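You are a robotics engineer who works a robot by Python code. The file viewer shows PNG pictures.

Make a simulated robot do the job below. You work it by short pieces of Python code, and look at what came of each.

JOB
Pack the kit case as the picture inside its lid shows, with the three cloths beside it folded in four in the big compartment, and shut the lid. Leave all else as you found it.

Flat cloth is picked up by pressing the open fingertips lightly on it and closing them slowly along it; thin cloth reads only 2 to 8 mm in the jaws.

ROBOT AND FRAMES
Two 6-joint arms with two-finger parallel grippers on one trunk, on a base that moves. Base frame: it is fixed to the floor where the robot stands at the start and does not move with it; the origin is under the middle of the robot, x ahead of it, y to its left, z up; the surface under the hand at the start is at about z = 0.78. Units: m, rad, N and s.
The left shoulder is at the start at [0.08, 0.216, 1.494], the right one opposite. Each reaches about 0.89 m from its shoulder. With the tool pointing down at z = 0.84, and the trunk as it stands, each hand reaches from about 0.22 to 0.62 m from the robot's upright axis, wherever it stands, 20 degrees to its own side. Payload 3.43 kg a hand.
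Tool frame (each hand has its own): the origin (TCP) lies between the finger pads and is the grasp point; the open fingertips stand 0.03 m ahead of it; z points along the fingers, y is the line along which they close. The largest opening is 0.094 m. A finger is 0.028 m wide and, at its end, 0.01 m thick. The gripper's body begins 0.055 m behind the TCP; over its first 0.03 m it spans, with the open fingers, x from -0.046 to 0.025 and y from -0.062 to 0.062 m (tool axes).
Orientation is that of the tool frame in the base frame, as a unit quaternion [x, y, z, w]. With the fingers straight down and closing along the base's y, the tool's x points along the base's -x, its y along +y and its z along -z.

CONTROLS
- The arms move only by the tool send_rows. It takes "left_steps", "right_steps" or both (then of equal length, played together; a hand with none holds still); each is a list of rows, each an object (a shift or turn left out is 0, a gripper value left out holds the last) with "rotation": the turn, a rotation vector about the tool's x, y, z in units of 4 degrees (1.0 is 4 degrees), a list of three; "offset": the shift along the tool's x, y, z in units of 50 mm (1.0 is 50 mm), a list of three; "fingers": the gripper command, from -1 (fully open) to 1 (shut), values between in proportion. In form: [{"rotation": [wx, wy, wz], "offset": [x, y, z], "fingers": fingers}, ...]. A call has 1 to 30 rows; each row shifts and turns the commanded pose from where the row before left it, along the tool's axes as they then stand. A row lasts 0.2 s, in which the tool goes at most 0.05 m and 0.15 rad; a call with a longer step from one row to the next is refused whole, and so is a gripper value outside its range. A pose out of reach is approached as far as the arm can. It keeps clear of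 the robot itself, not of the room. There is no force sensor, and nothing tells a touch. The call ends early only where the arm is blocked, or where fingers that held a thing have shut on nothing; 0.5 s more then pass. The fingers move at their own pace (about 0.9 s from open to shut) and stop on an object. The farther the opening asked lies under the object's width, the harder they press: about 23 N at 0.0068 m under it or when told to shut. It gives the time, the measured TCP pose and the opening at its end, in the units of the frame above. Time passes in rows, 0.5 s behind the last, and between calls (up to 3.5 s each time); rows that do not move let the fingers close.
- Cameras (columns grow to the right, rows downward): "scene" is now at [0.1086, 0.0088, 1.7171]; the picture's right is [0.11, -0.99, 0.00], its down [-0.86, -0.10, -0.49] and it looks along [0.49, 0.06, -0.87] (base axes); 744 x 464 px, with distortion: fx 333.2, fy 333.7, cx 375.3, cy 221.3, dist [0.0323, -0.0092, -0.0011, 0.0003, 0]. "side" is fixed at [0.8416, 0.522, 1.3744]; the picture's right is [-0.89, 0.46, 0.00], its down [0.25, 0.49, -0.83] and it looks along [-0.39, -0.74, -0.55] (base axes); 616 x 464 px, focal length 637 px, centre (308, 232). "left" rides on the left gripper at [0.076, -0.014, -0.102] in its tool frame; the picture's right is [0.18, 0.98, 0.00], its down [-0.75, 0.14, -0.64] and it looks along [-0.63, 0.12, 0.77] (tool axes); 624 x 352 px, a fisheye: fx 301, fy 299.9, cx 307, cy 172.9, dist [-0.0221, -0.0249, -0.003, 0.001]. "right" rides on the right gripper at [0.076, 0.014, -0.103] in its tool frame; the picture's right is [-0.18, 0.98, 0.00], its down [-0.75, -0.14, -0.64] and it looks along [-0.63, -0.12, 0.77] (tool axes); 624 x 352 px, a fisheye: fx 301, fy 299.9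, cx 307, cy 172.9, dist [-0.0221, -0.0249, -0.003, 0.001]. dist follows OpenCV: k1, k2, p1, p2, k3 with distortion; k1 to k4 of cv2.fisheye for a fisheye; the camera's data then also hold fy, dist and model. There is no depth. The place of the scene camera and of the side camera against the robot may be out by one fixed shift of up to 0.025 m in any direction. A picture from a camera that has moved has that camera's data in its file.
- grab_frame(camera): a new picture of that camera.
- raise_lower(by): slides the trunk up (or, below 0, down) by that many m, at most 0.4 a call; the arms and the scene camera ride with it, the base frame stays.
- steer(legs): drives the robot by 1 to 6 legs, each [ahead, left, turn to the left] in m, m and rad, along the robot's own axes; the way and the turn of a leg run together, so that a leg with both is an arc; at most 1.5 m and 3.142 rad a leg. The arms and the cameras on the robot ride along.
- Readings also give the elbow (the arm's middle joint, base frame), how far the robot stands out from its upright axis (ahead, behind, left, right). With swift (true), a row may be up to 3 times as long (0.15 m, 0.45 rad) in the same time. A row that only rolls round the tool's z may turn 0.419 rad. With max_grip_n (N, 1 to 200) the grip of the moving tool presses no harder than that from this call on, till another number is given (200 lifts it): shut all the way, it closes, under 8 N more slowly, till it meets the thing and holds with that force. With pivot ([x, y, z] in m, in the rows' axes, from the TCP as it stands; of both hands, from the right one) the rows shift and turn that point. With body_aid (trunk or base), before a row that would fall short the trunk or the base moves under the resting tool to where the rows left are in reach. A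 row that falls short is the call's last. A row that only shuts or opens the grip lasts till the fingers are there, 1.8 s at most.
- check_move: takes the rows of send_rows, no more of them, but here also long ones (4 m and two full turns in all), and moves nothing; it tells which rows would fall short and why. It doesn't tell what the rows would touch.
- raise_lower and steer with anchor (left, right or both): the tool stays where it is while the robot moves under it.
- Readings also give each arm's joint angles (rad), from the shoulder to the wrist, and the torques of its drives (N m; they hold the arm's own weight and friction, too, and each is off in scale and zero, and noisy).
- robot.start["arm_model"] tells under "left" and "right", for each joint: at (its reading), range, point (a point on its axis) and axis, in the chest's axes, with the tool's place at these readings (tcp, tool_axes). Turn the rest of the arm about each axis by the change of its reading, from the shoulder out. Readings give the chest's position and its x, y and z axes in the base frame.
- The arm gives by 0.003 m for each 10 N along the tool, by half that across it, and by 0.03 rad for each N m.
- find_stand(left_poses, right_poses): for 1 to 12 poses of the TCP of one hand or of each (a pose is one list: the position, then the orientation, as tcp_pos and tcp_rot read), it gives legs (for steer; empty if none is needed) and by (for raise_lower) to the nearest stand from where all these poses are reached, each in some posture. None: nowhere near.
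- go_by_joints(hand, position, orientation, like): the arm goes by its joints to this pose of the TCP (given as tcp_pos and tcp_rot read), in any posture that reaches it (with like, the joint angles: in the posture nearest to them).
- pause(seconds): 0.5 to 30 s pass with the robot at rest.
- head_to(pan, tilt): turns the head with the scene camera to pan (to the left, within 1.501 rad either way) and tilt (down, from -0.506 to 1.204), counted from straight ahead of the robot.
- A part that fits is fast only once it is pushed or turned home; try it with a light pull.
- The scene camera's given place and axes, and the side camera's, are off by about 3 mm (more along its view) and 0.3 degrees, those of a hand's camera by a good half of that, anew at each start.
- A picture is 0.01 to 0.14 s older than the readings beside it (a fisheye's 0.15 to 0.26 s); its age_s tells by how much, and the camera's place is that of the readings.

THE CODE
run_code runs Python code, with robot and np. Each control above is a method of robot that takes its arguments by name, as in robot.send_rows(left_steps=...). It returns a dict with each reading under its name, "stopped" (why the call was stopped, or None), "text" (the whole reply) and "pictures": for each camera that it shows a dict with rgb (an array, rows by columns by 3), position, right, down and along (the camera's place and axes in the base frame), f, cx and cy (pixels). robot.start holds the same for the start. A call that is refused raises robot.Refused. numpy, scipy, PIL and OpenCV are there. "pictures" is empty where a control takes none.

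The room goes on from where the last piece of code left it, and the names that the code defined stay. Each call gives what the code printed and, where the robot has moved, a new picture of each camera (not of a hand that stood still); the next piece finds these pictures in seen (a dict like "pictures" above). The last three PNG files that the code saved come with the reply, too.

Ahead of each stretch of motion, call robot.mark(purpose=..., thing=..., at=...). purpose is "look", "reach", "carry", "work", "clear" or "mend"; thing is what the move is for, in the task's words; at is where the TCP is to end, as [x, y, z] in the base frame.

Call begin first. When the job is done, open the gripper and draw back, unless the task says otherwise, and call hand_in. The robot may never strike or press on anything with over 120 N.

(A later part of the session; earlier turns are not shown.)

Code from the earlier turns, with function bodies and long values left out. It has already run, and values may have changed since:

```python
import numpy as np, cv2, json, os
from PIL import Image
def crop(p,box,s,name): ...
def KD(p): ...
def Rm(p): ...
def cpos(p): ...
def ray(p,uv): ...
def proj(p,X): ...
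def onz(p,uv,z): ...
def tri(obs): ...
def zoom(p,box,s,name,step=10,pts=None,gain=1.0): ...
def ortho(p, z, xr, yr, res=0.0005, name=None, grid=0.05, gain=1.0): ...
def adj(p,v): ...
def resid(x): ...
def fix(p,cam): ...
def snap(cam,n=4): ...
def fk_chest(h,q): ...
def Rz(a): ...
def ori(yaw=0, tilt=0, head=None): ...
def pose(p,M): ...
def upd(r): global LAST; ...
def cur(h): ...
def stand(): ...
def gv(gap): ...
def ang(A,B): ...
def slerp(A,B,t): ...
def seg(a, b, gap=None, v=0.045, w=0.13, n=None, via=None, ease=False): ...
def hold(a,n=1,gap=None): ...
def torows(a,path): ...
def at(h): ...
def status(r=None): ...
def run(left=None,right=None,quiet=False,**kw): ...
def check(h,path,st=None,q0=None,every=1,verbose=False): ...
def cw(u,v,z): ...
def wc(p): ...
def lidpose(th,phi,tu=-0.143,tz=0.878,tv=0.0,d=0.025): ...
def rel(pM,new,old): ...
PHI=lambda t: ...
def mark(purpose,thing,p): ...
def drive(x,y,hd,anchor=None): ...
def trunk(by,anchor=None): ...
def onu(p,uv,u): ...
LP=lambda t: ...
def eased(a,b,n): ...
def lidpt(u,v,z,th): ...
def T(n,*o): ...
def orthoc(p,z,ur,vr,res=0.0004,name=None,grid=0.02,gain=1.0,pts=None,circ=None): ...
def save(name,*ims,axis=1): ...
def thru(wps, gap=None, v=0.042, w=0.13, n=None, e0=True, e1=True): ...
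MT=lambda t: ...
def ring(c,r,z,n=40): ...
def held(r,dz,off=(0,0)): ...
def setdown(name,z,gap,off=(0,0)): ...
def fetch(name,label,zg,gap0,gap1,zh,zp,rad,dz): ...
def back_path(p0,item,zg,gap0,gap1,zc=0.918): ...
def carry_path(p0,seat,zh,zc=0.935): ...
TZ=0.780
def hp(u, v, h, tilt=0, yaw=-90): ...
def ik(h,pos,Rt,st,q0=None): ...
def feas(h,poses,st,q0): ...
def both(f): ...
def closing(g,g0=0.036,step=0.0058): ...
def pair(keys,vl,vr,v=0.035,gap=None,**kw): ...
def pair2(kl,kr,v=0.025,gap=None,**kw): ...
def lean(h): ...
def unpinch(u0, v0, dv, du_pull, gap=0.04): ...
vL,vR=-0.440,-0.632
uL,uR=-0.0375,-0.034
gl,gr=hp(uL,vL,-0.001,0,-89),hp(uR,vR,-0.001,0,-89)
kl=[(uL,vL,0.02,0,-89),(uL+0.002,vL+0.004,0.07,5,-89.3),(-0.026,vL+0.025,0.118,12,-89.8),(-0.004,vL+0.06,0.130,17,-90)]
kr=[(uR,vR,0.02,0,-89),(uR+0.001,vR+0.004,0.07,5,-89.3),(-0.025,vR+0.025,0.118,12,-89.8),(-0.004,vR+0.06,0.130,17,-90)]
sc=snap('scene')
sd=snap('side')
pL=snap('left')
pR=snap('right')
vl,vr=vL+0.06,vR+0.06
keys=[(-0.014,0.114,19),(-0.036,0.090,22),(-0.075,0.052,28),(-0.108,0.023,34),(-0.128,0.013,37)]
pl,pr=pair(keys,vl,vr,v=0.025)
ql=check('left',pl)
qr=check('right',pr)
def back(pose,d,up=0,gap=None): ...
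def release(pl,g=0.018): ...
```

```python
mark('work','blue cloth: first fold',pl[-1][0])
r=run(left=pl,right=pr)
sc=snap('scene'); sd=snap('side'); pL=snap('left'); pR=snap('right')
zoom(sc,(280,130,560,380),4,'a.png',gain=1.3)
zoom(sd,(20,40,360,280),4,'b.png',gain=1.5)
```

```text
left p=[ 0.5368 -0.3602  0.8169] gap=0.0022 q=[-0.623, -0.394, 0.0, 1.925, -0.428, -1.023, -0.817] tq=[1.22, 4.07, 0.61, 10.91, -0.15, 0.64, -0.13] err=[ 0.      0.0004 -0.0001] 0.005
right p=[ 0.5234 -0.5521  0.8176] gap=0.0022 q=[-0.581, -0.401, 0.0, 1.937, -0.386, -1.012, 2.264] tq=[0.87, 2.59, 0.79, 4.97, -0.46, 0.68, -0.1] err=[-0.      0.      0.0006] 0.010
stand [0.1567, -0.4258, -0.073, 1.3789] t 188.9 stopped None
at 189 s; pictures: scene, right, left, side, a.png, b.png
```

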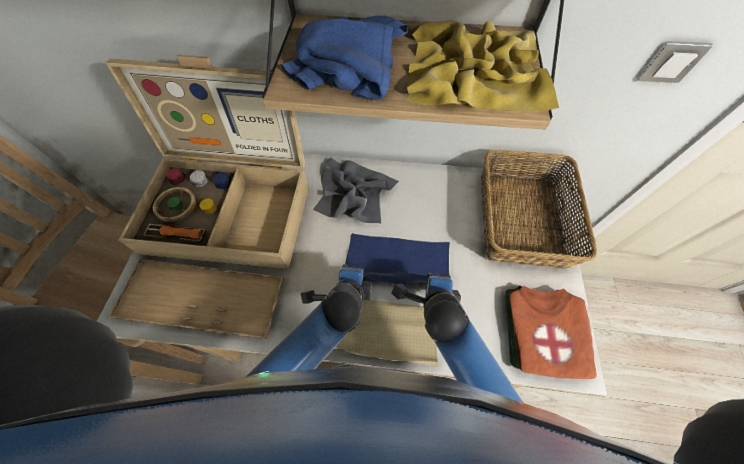

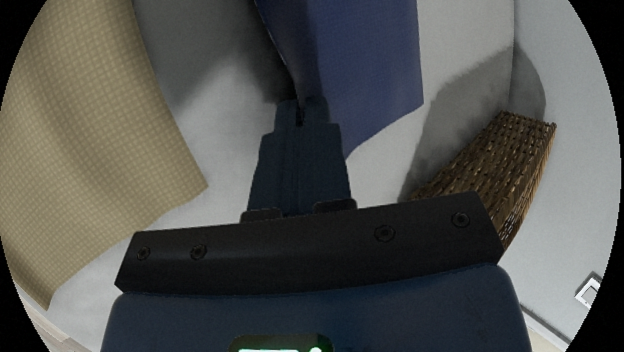

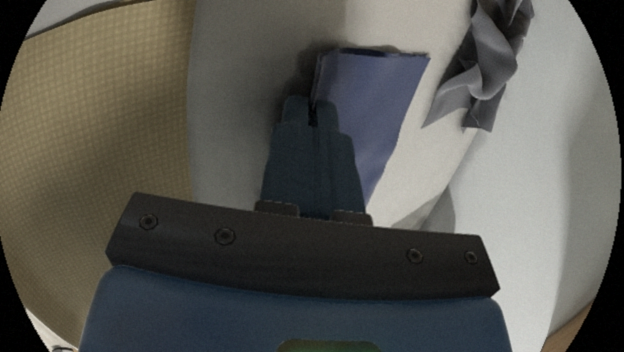

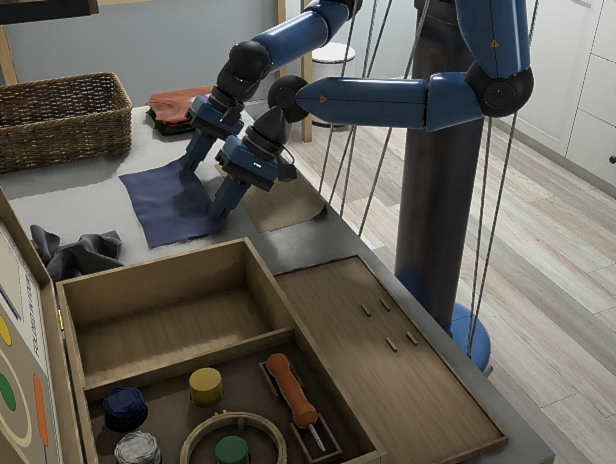

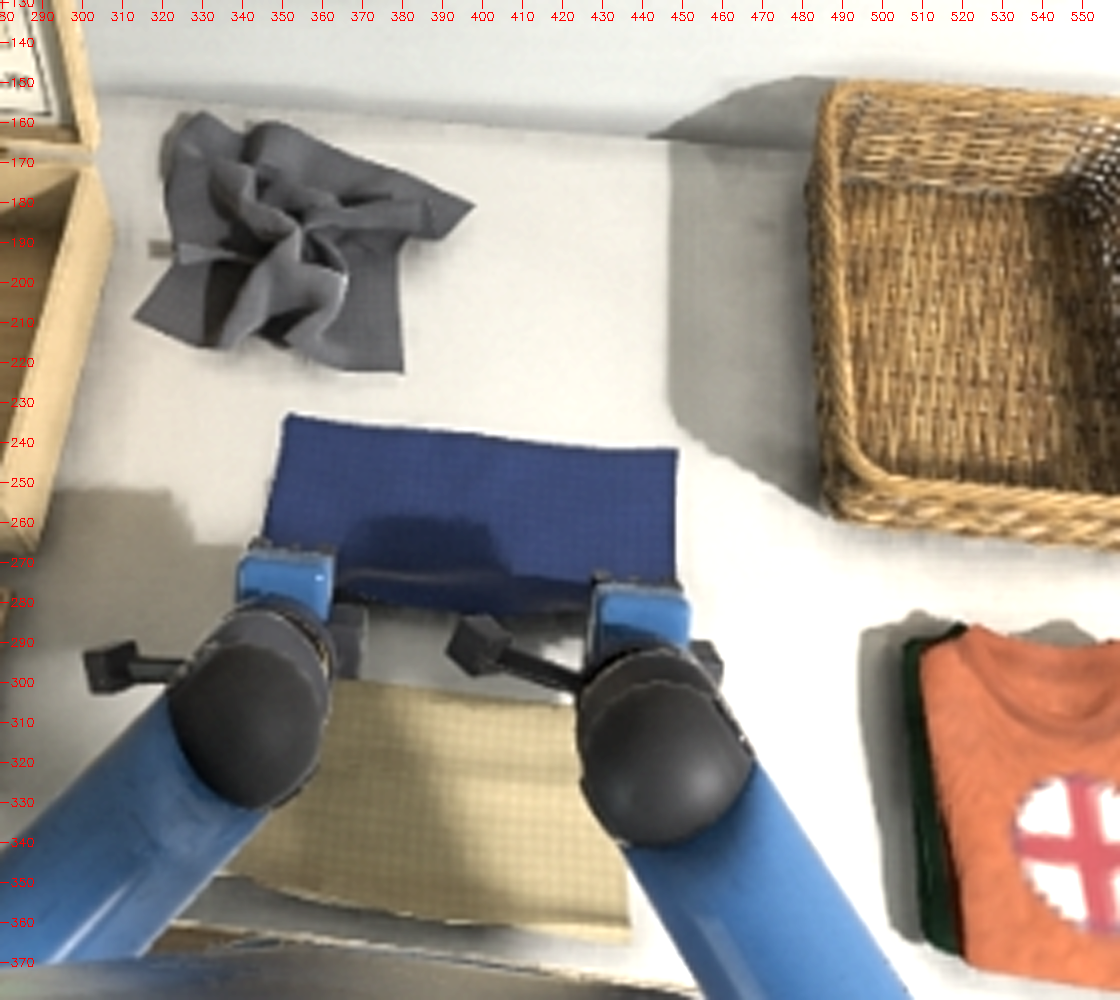

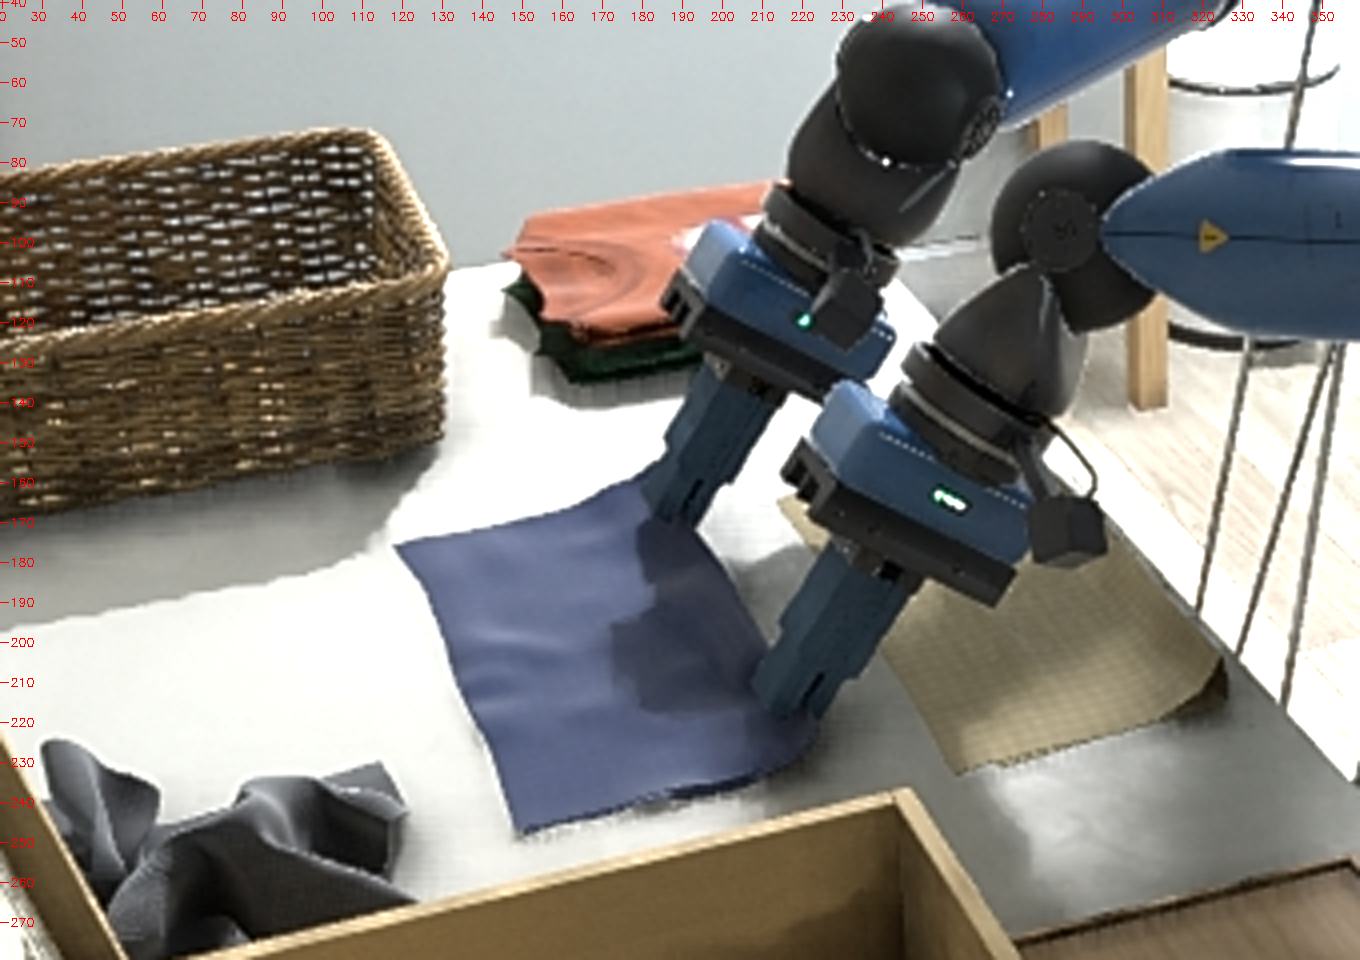

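```python
for nm,uv in (('FL',(351.5,232.8)),('FR',(448.5,241.7))): print(nm,wc(onz(sc,uv,TZ+0.006)))
eL,eR=at('left'),at('right')
def rel_open(e,g=0.018): return [(e[0],e[1],g),(e[0],e[1],g),back(e,0.004)]
oL,oR=rel_open(eL),rel_open(eR)
wl=[oL[-1][:2],back(eL,0.022)[:2],back(eL,0.04,0.012)[:2],hp(-0.115,-0.43,0.075,16,-50),hp(-0.078,-0.478,0.055,0,0)]
wr=[oR[-1][:2],back(eR,0.022)[:2],back(eR,0.04,0.012)[:2],hp(-0.155,-0.62,0.08,30,-90),hp(-0.15,-0.67,0.09,25,-90)]
tl=thru(wl,v=0.03,w=0.14); tr=thru(wr,v=0.03)
tl=[(p,M,(0.04 if i>=4 else None)) for i,(p,M,g) in enumerate(tl)]
tr=[(p,M,(0.036 if i>=4 else None)) for i,(p,M,g) in enumerate(tr)]
pl=oL+tl; pr=oR+tr; pr+=hold(pr[-1],len(pl)-len(pr))
check('left',pl);check('right',pr)
print(robot.check_move(left_steps=torows(at('left'),pl),right_steps=torows(at('right'),pr))['text'])
```

```text
FL [-0.0072 -0.3504  0.786 ]
FR [-0.0065 -0.6123  0.786 ]
left rows 19 worst 0.0000 qmin [-0.7  -0.46  0.    1.61 -0.44 -1.81 -0.82] qmax [-0.55  0.2   0.    2.13  0.   -1.03  0.55] elbow zmin 1.01 max dq 0.13
right rows 19 worst 0.0000 qmin [-0.66 -0.49  0.    1.93 -0.42 -1.4   1.66] qmax [-0.09 -0.4   0.    2.28 -0.04 -1.01  2.31] elbow zmin 1.03 max dq 0.18
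every row is in reach
at 189 s; pictures: scene, side
```

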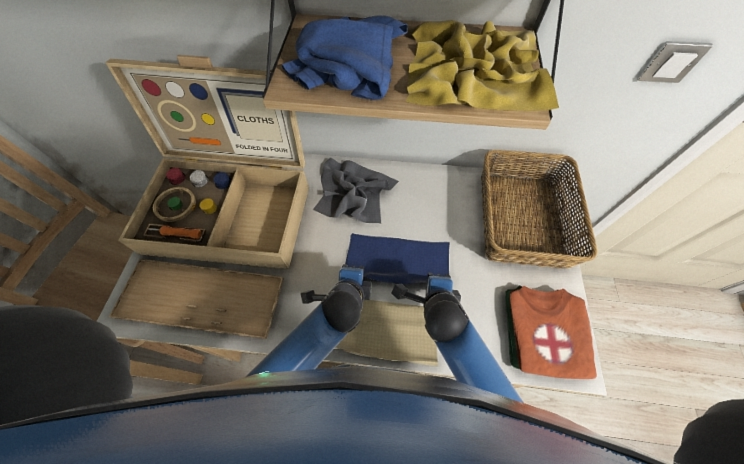

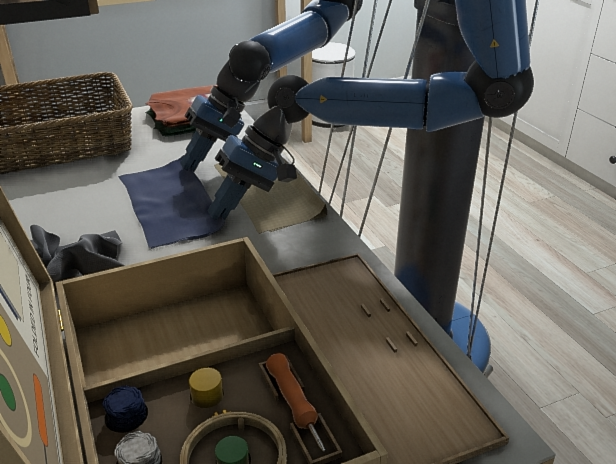

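```python
mark('clear','blue cloth',pl[5][0])
run(left=pl[:6],right=pr[:6],quiet=True) if False else None
mark('reach','blue cloth: second fold',pl[-1][0])
r=run(left=pl,right=pr)
sc=snap('scene'); sd=snap('side'); pL=snap('left'); pR=snap('right')
a=orthoc(pL,TZ+0.006,(-0.2,0.06),(-0.66,-0.30),0.0005,gain=1.4)
b=orthoc(sd,TZ+0.006,(-0.2,0.06),(-0.66,-0.30),0.0005,gain=1.4)
save('a.png',a,b)
zoom(sd,(20,40,360,280),4,'b.png',gain=1.5)
```

```text
left p=[ 0.5979 -0.4628  0.8646] gap=0.0403 q=[-0.548, 0.197, 0.0, 1.613, -0.007, -1.806, 0.552] tq=[0.8, 13.89, 0.42, 10.36, 0.23, 0.28, -0.02] err=[ 0.0001  0.0003 -0.0004] 0.007
right p=[ 0.5006 -0.6486  0.8977] gap=0.0363 q=[-0.089, -0.44, 0.0, 2.279, -0.033, -1.41, 1.651] tq=[0.77, 1.9, 0.87, 5.04, -0.02, 0.55, -0.15] err=[0.0006 0.0001 0.0005] 0.006
stand [0.1568, -0.4258, -0.073, 1.3789] t 193.5 stopped None
at 193 s; pictures: scene, right, left, side, a.png, b.png
```

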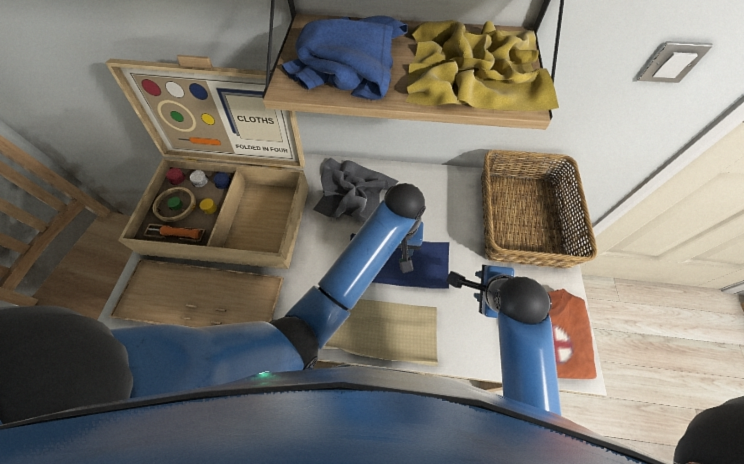

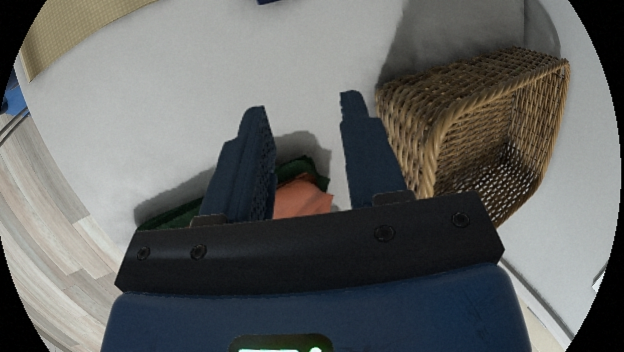

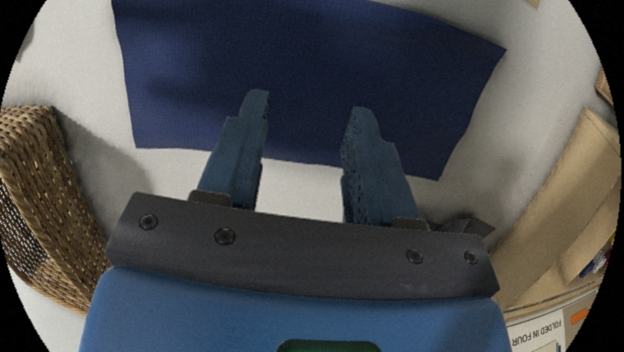

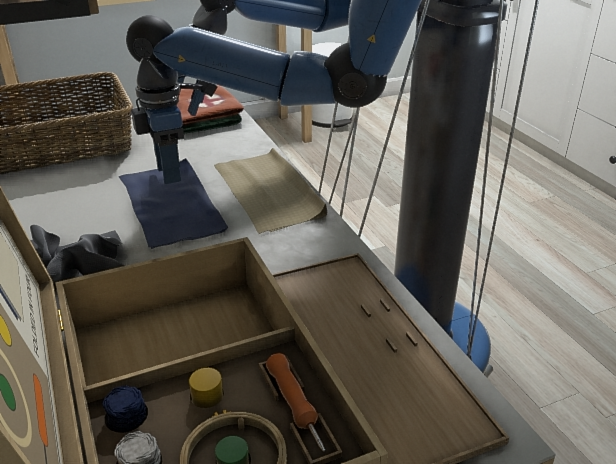

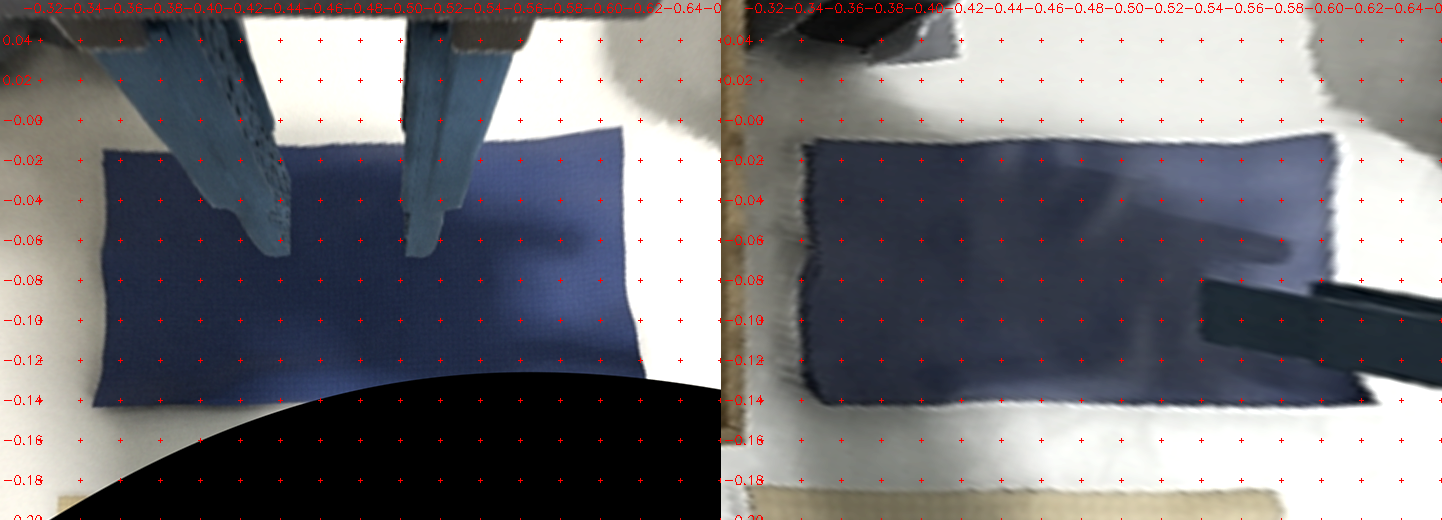

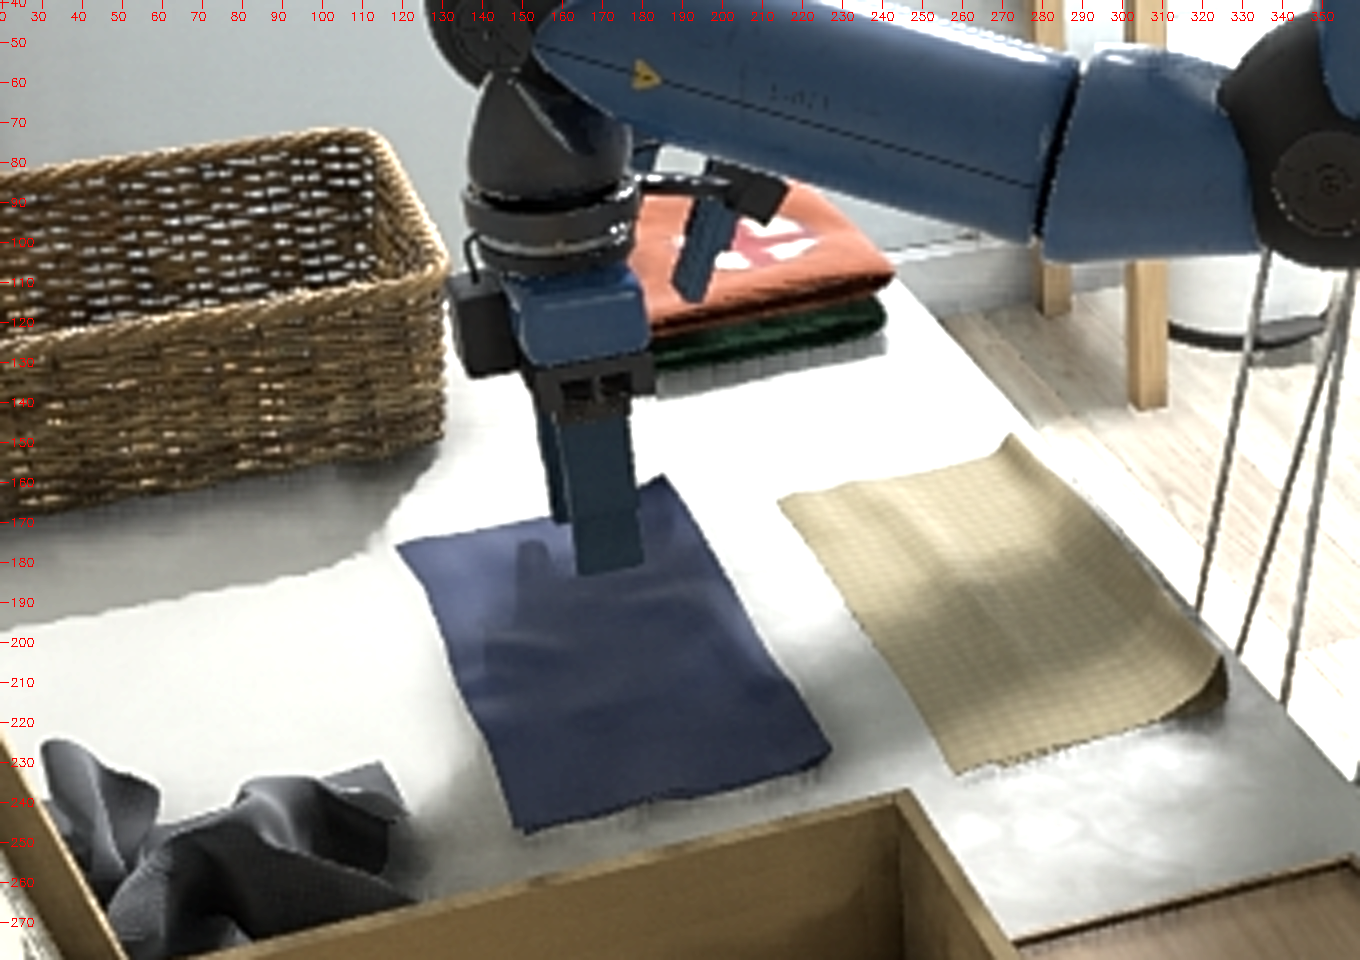

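```python
u0,v0=-0.0765,-0.482
g=hp(u0,v0,-0.0005,0,0.7)
p=thru([at('left'),hp(u0,v0,0.02,0,0.7),g],gap=0.046,v=0.022)+hold(g,1)
p+=closing(g,0.046)
mark('reach','blue cloth: second fold',g[0])
r=run(left=p)
sc=snap('scene'); sd=snap('side'); pL=snap('left')
zoom(sd,(90,120,270,270),6,'b.png',gain=1.8)
zoom(pL,(100,0,560,260),3,'a.png',gain=1.8,step=20)
```

```text
left p=[ 0.5994 -0.467   0.812 ] gap=0.0022 q=[-0.552, 0.201, 0.0, 1.44, -0.002, -1.637, 0.565] tq=[0.81, 11.85, 1.13, 8.42, 0.13, 0.3, -0.05] err=[0.0003 0.0002 0.0025] 0.007
right p=[ 0.4997 -0.6486  0.8978] gap=0.0363 q=[-0.089, -0.442, 0.0, 2.279, -0.033, -1.408, 1.651] tq=[0.73, 1.72, 0.74, 5.03, -0.03, 0.52, -0.15] err=[-0.0003  0.0001  0.0006] 0.006
stand [0.1567, -0.4258, -0.073, 1.379] t 197.5 stopped None
at 198 s; pictures: scene, left, side, b.png, a.png
```

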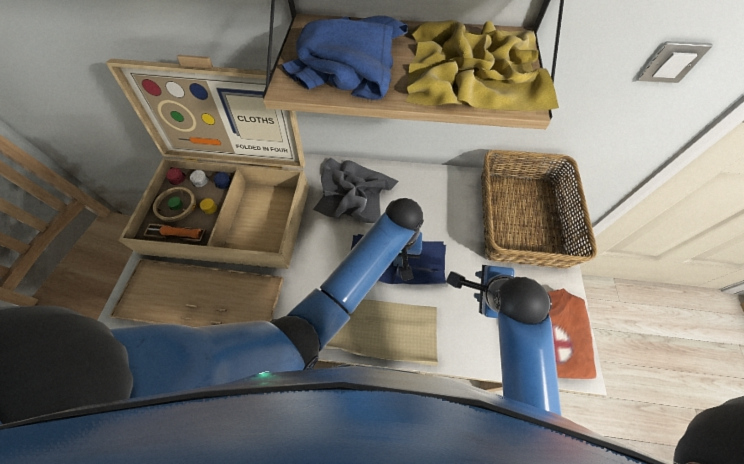

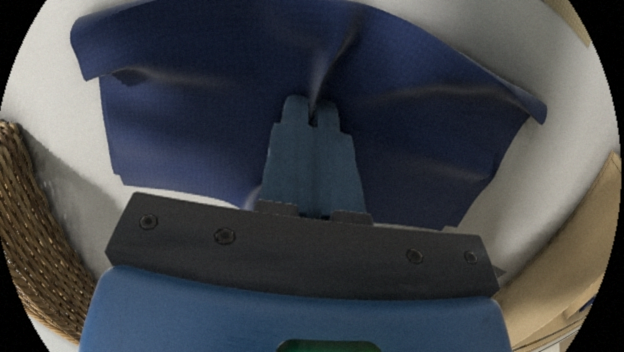

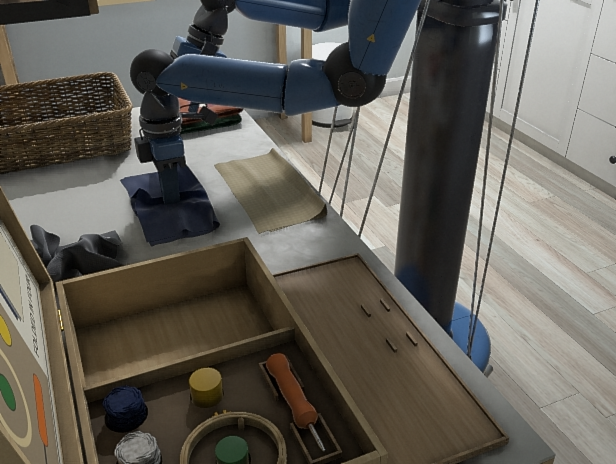

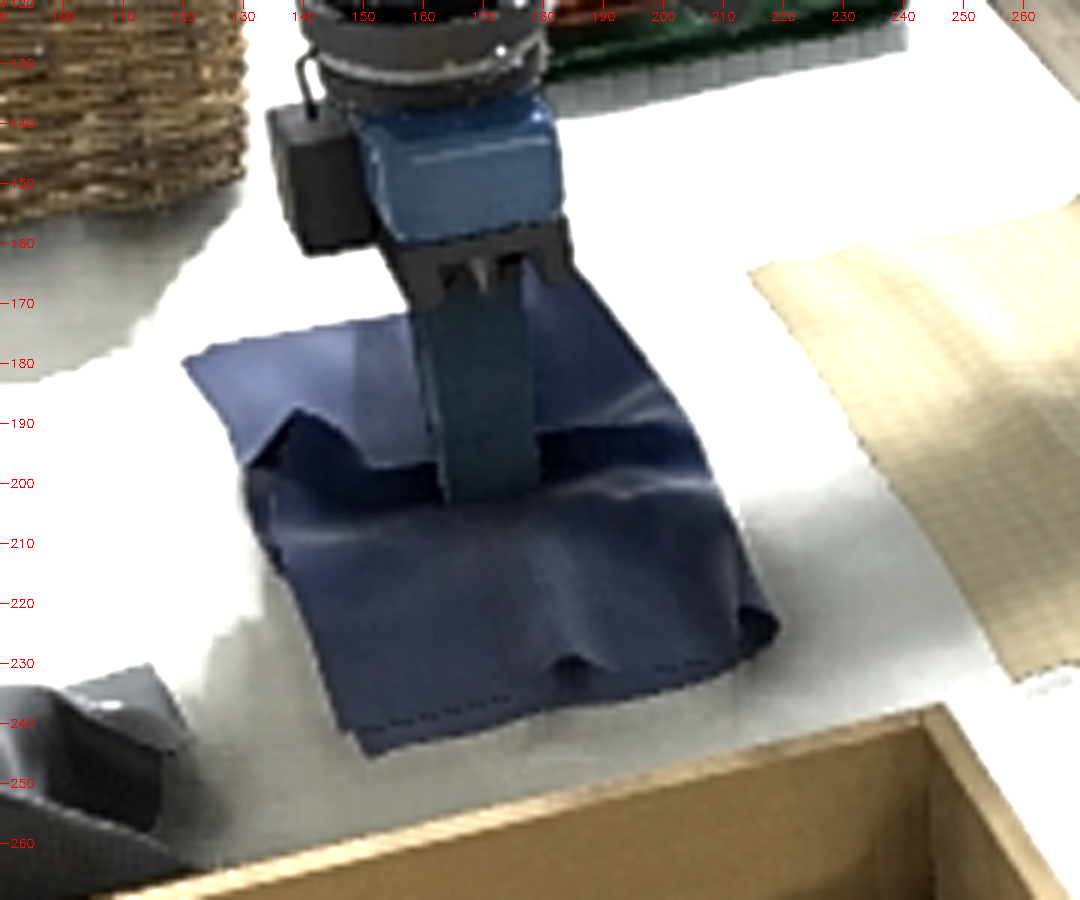

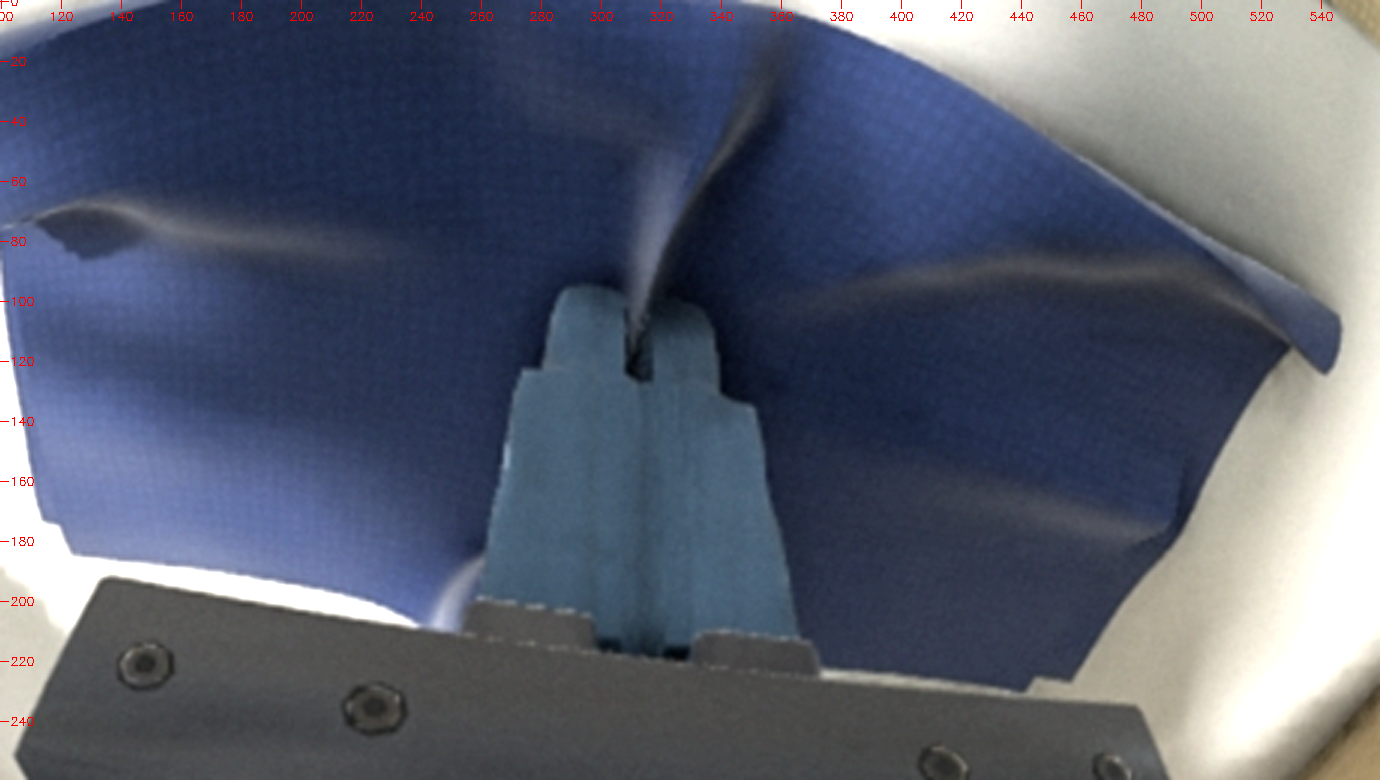

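```python
g1=hp(u0,v0,0.032,0,0.7)
mark('work','blue cloth: second fold',g1[0])
r=run(left=thru([at('left'),g1],v=0.016))
sc=snap('scene'); sd=snap('side',8); pL=snap('left')
zoom(sd,(90,120,270,270),6,'b.png',gain=2.0)
zoom(pL,(60,0,580,280),2.5 if False else 2,'a.png',gain=1.8,step=20)
zoom(sc,(330,200,480,320),6,'c.png',gain=1.8)
```

```text
left p=[ 0.5989 -0.4671  0.8417] gap=0.0022 q=[-0.553, 0.199, 0.0, 1.538, -0.002, -1.731, 0.567] tq=[0.77, 14.47, 0.96, 9.78, 0.24, 0.12, -0.16] err=[-0.0002  0.0001 -0.0003] 0.005
right p=[ 0.5004 -0.6486  0.8976] gap=0.0363 q=[-0.089, -0.442, 0.0, 2.281, -0.033, -1.408, 1.651] tq=[0.59, 1.79, 0.67, 4.89, -0.06, 0.49, -0.14] err=[0.0004 0.0001 0.0004] 0.006
stand [0.1568, -0.4258, -0.073, 1.3789] t 198.6 stopped None
at 199 s; pictures: scene, left, side, b.png, a.png, c.png
```

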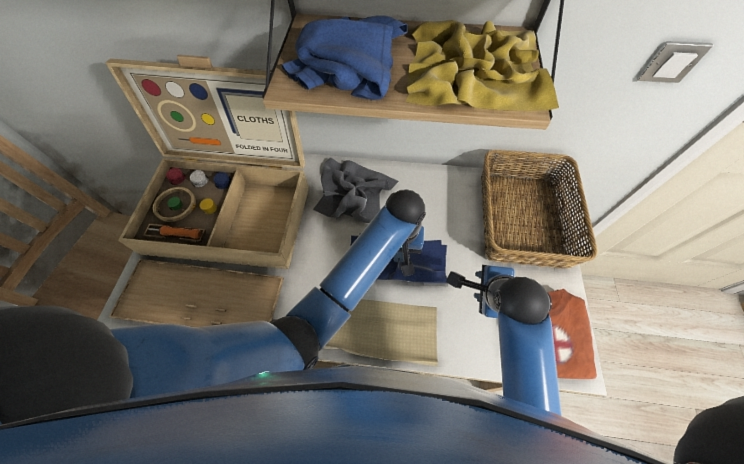

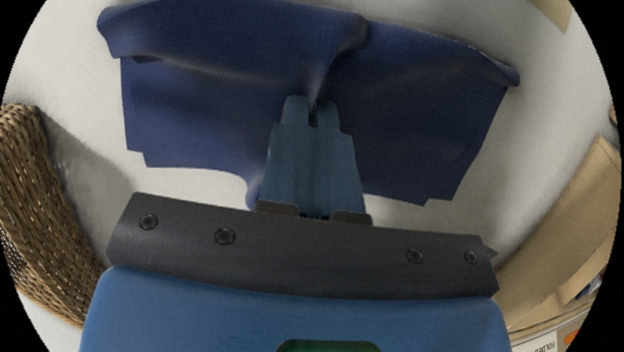

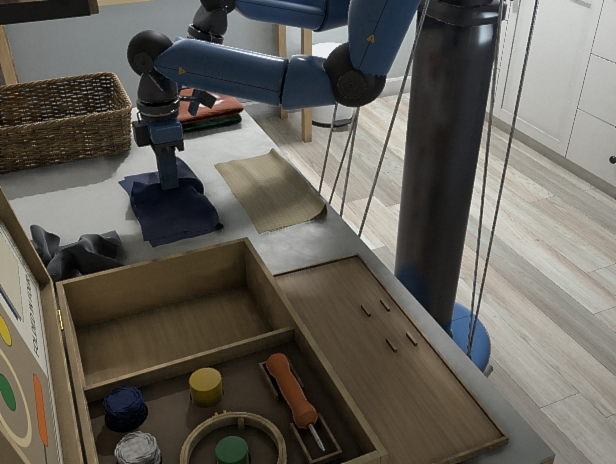

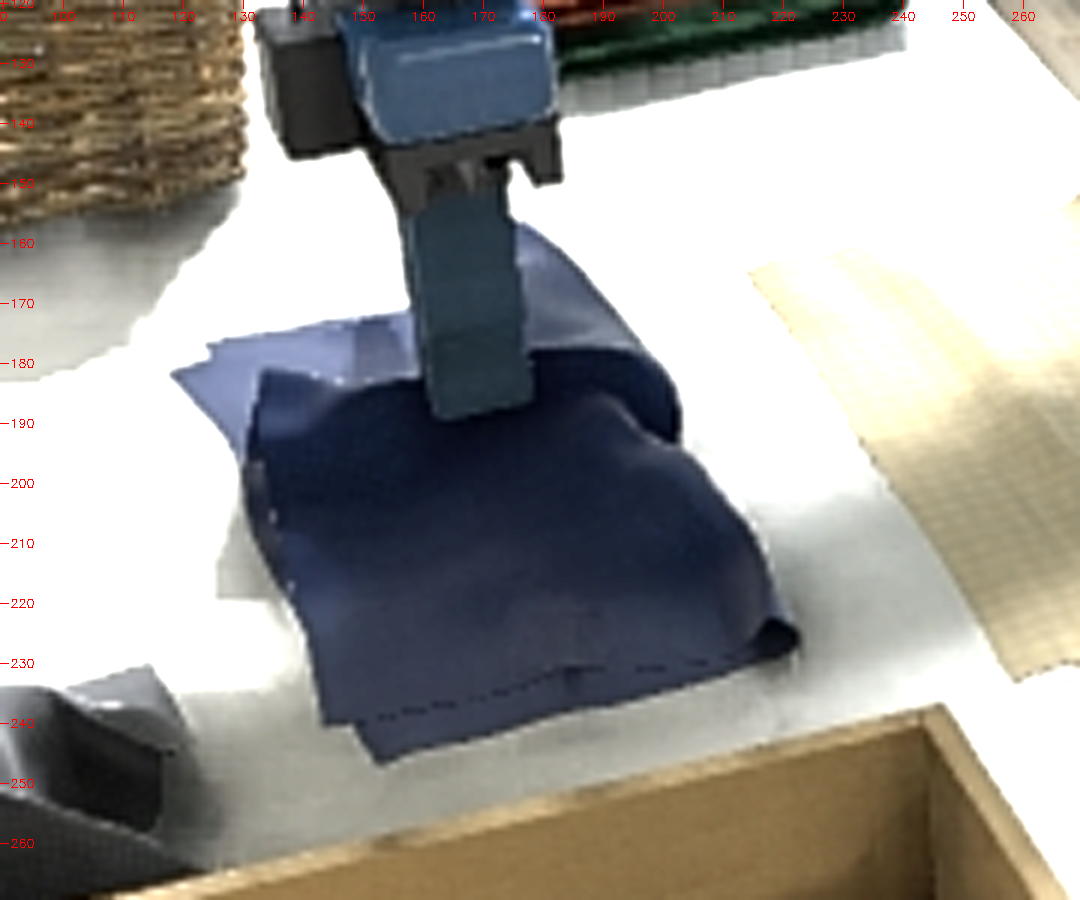

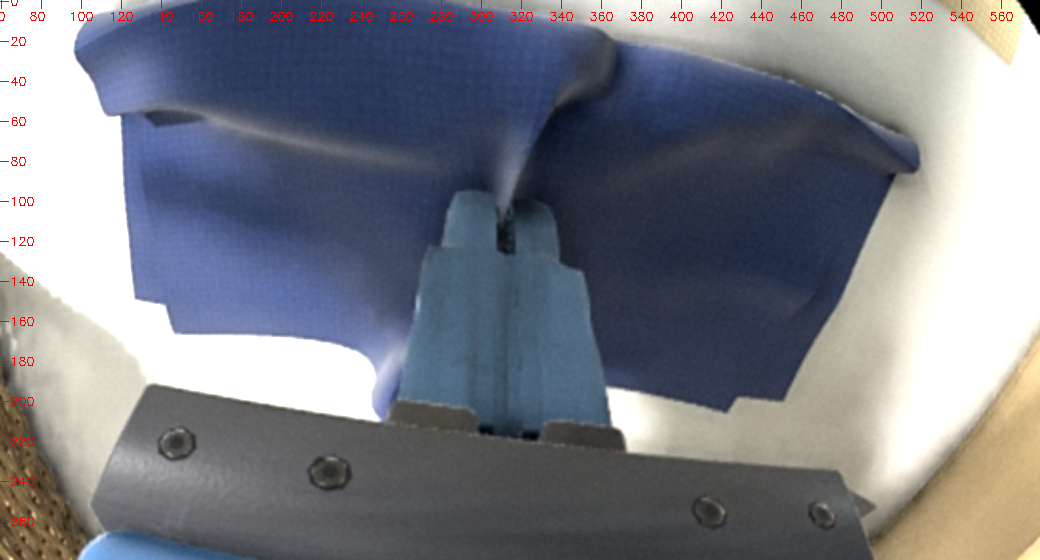

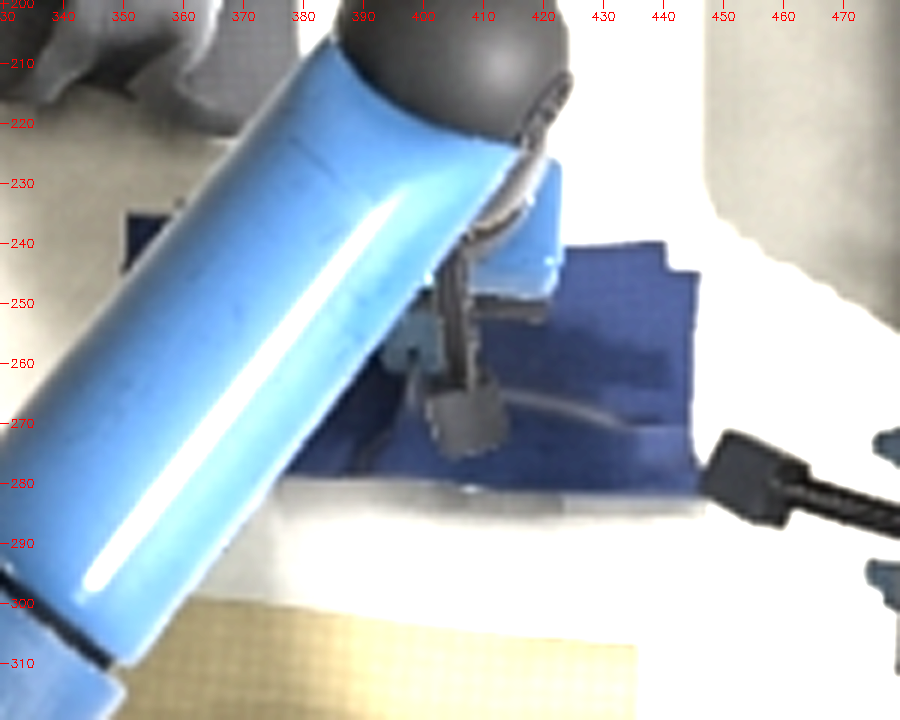

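```python
g=hp(u0,v0,-0.0005,0,0.7)
p=thru([at('left'),g],v=0.014)
p+=[(g[0],g[1],x) for x in (0.012,0.02,0.027,0.034,0.041,0.048)]
mark('mend','blue cloth: spread the top layer again',g[0])
r=run(left=p)
sc=snap('scene'); sd=snap('side',8); pL=snap('left')
zoom(sd,(90,120,270,270),6,'b.png',gain=2.0)
zoom(pL,(40,0,590,280),2,'a.png',gain=1.8,step=20)
```

```text
left p=[ 0.5997 -0.4675  0.812 ] gap=0.0470 q=[-0.553, 0.204, 0.0, 1.438, -0.002, -1.637, 0.565] tq=[0.53, 11.98, 0.6, 8.78, 0.11, 0.58, -0.06] err=[ 0.0006 -0.0003  0.0025] 0.006
right p=[ 0.5    -0.6486  0.8977] gap=0.0363 q=[-0.089, -0.442, 0.0, 2.279, -0.033, -1.408, 1.651] tq=[0.53, 1.78, 0.86, 4.88, -0.03, 0.51, -0.16] err=[0.     0.0001 0.0005] 0.006
stand [0.1568, -0.4258, -0.073, 1.379] t 201.1 stopped None
at 201 s; pictures: scene, left, side, b.png, a.png
```

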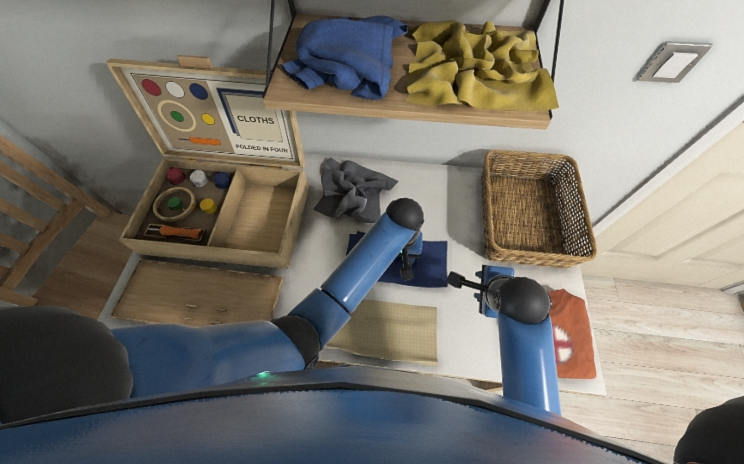

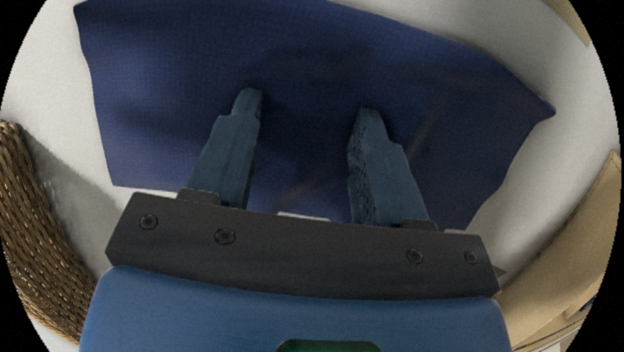

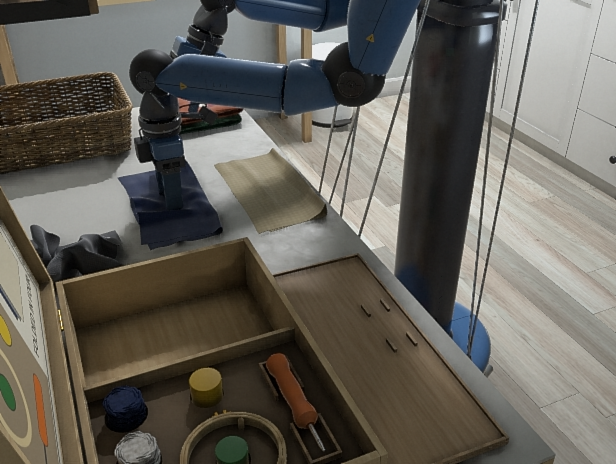

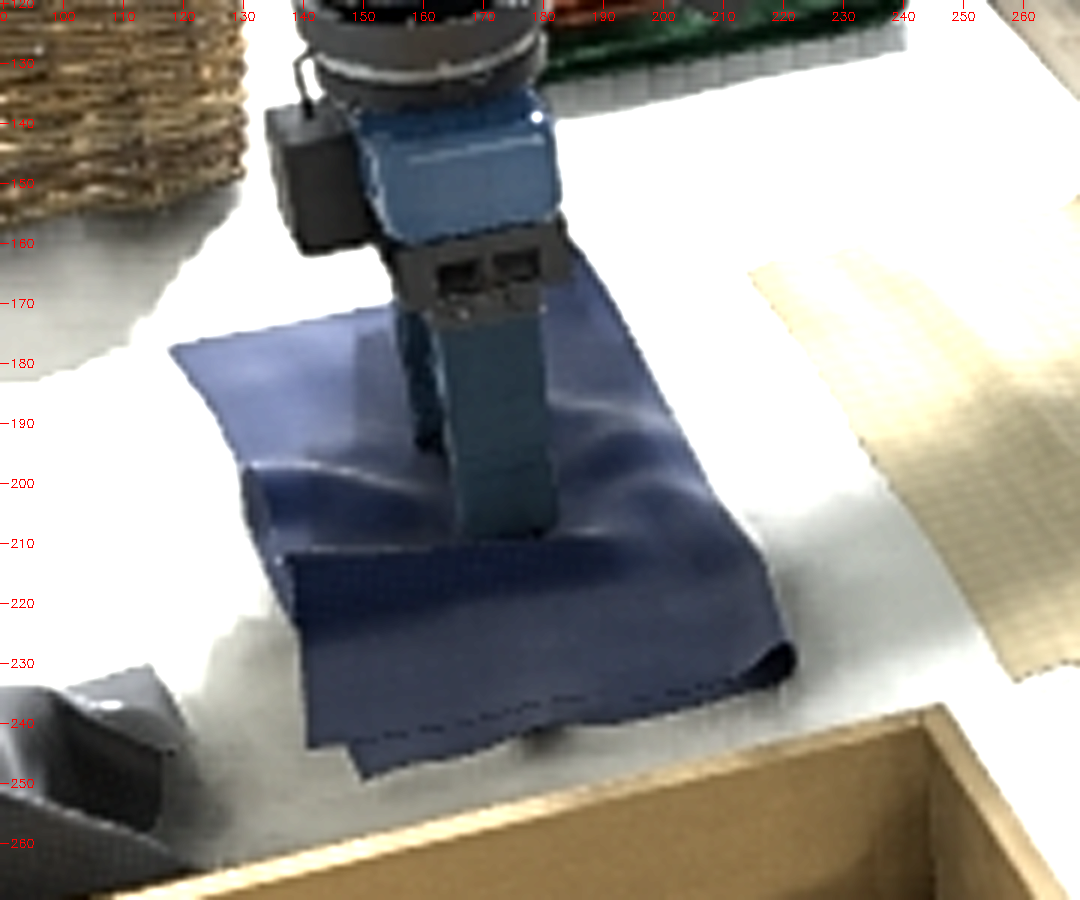

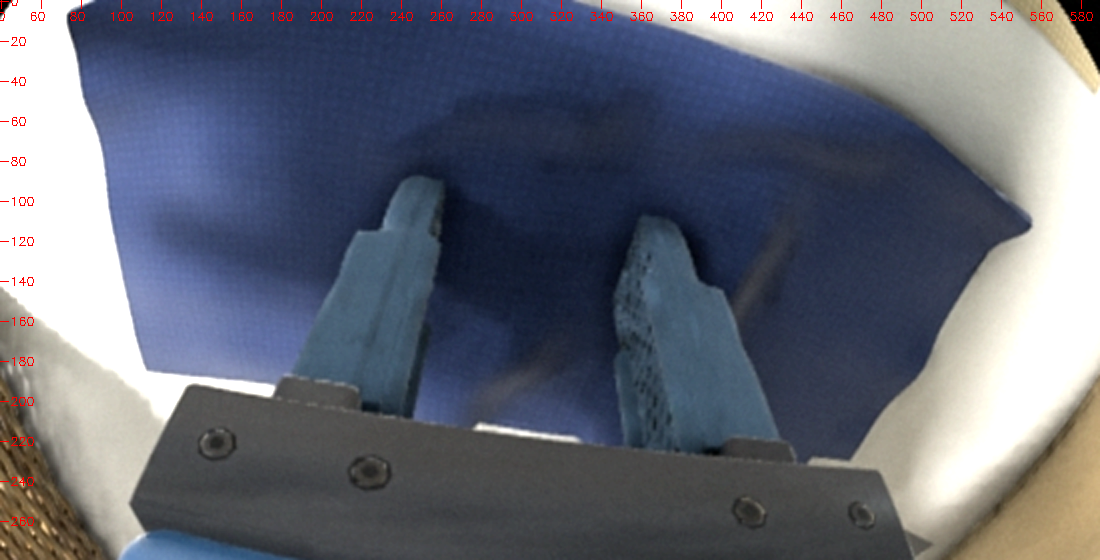

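```python
sd0=sd; pL0=pL
g=hp(u0,v0,0.003,0,0.7)
mark('work','blue cloth: pinch both layers',g[0])
p=hold(g,2)+[(g[0],g[1],x) for x in (0.042,0.036,0.030,0.024)]
r=run(left=p)
sc=snap('scene'); sd=snap('side',8); pL=snap('left')
save('b.png',zoom(sd0,(100,140,240,260),5,None,gain=2.0),zoom(sd,(100,140,240,260),5,None,gain=2.0))
save('a.png',zoom(pL0,(40,0,590,260),2,None,gain=1.8,step=20),zoom(pL,(40,0,590,260),2,None,gain=1.8,step=20),axis=0)
```

```text
left p=[ 0.5992 -0.4668  0.8128] gap=0.0241 q=[-0.552, 0.201, 0.0, 1.443, -0.002, -1.642, 0.565] tq=[0.71, 14.85, 0.49, 10.05, 0.25, 0.26, -0.08] err=[ 0.0001  0.0004 -0.0002] 0.006
right p=[ 0.5002 -0.6486  0.8976] gap=0.0363 q=[-0.089, -0.442, 0.0, 2.279, -0.033, -1.408, 1.651] tq=[0.66, 1.64, 0.75, 5.11, -0.02, 0.52, -0.15] err=[0.0002 0.0001 0.0004] 0.006
stand [0.1568, -0.4258, -0.073, 1.3789] t 203.0 stopped None
at 203 s; pictures: scene, left, side, b.png, a.png
```

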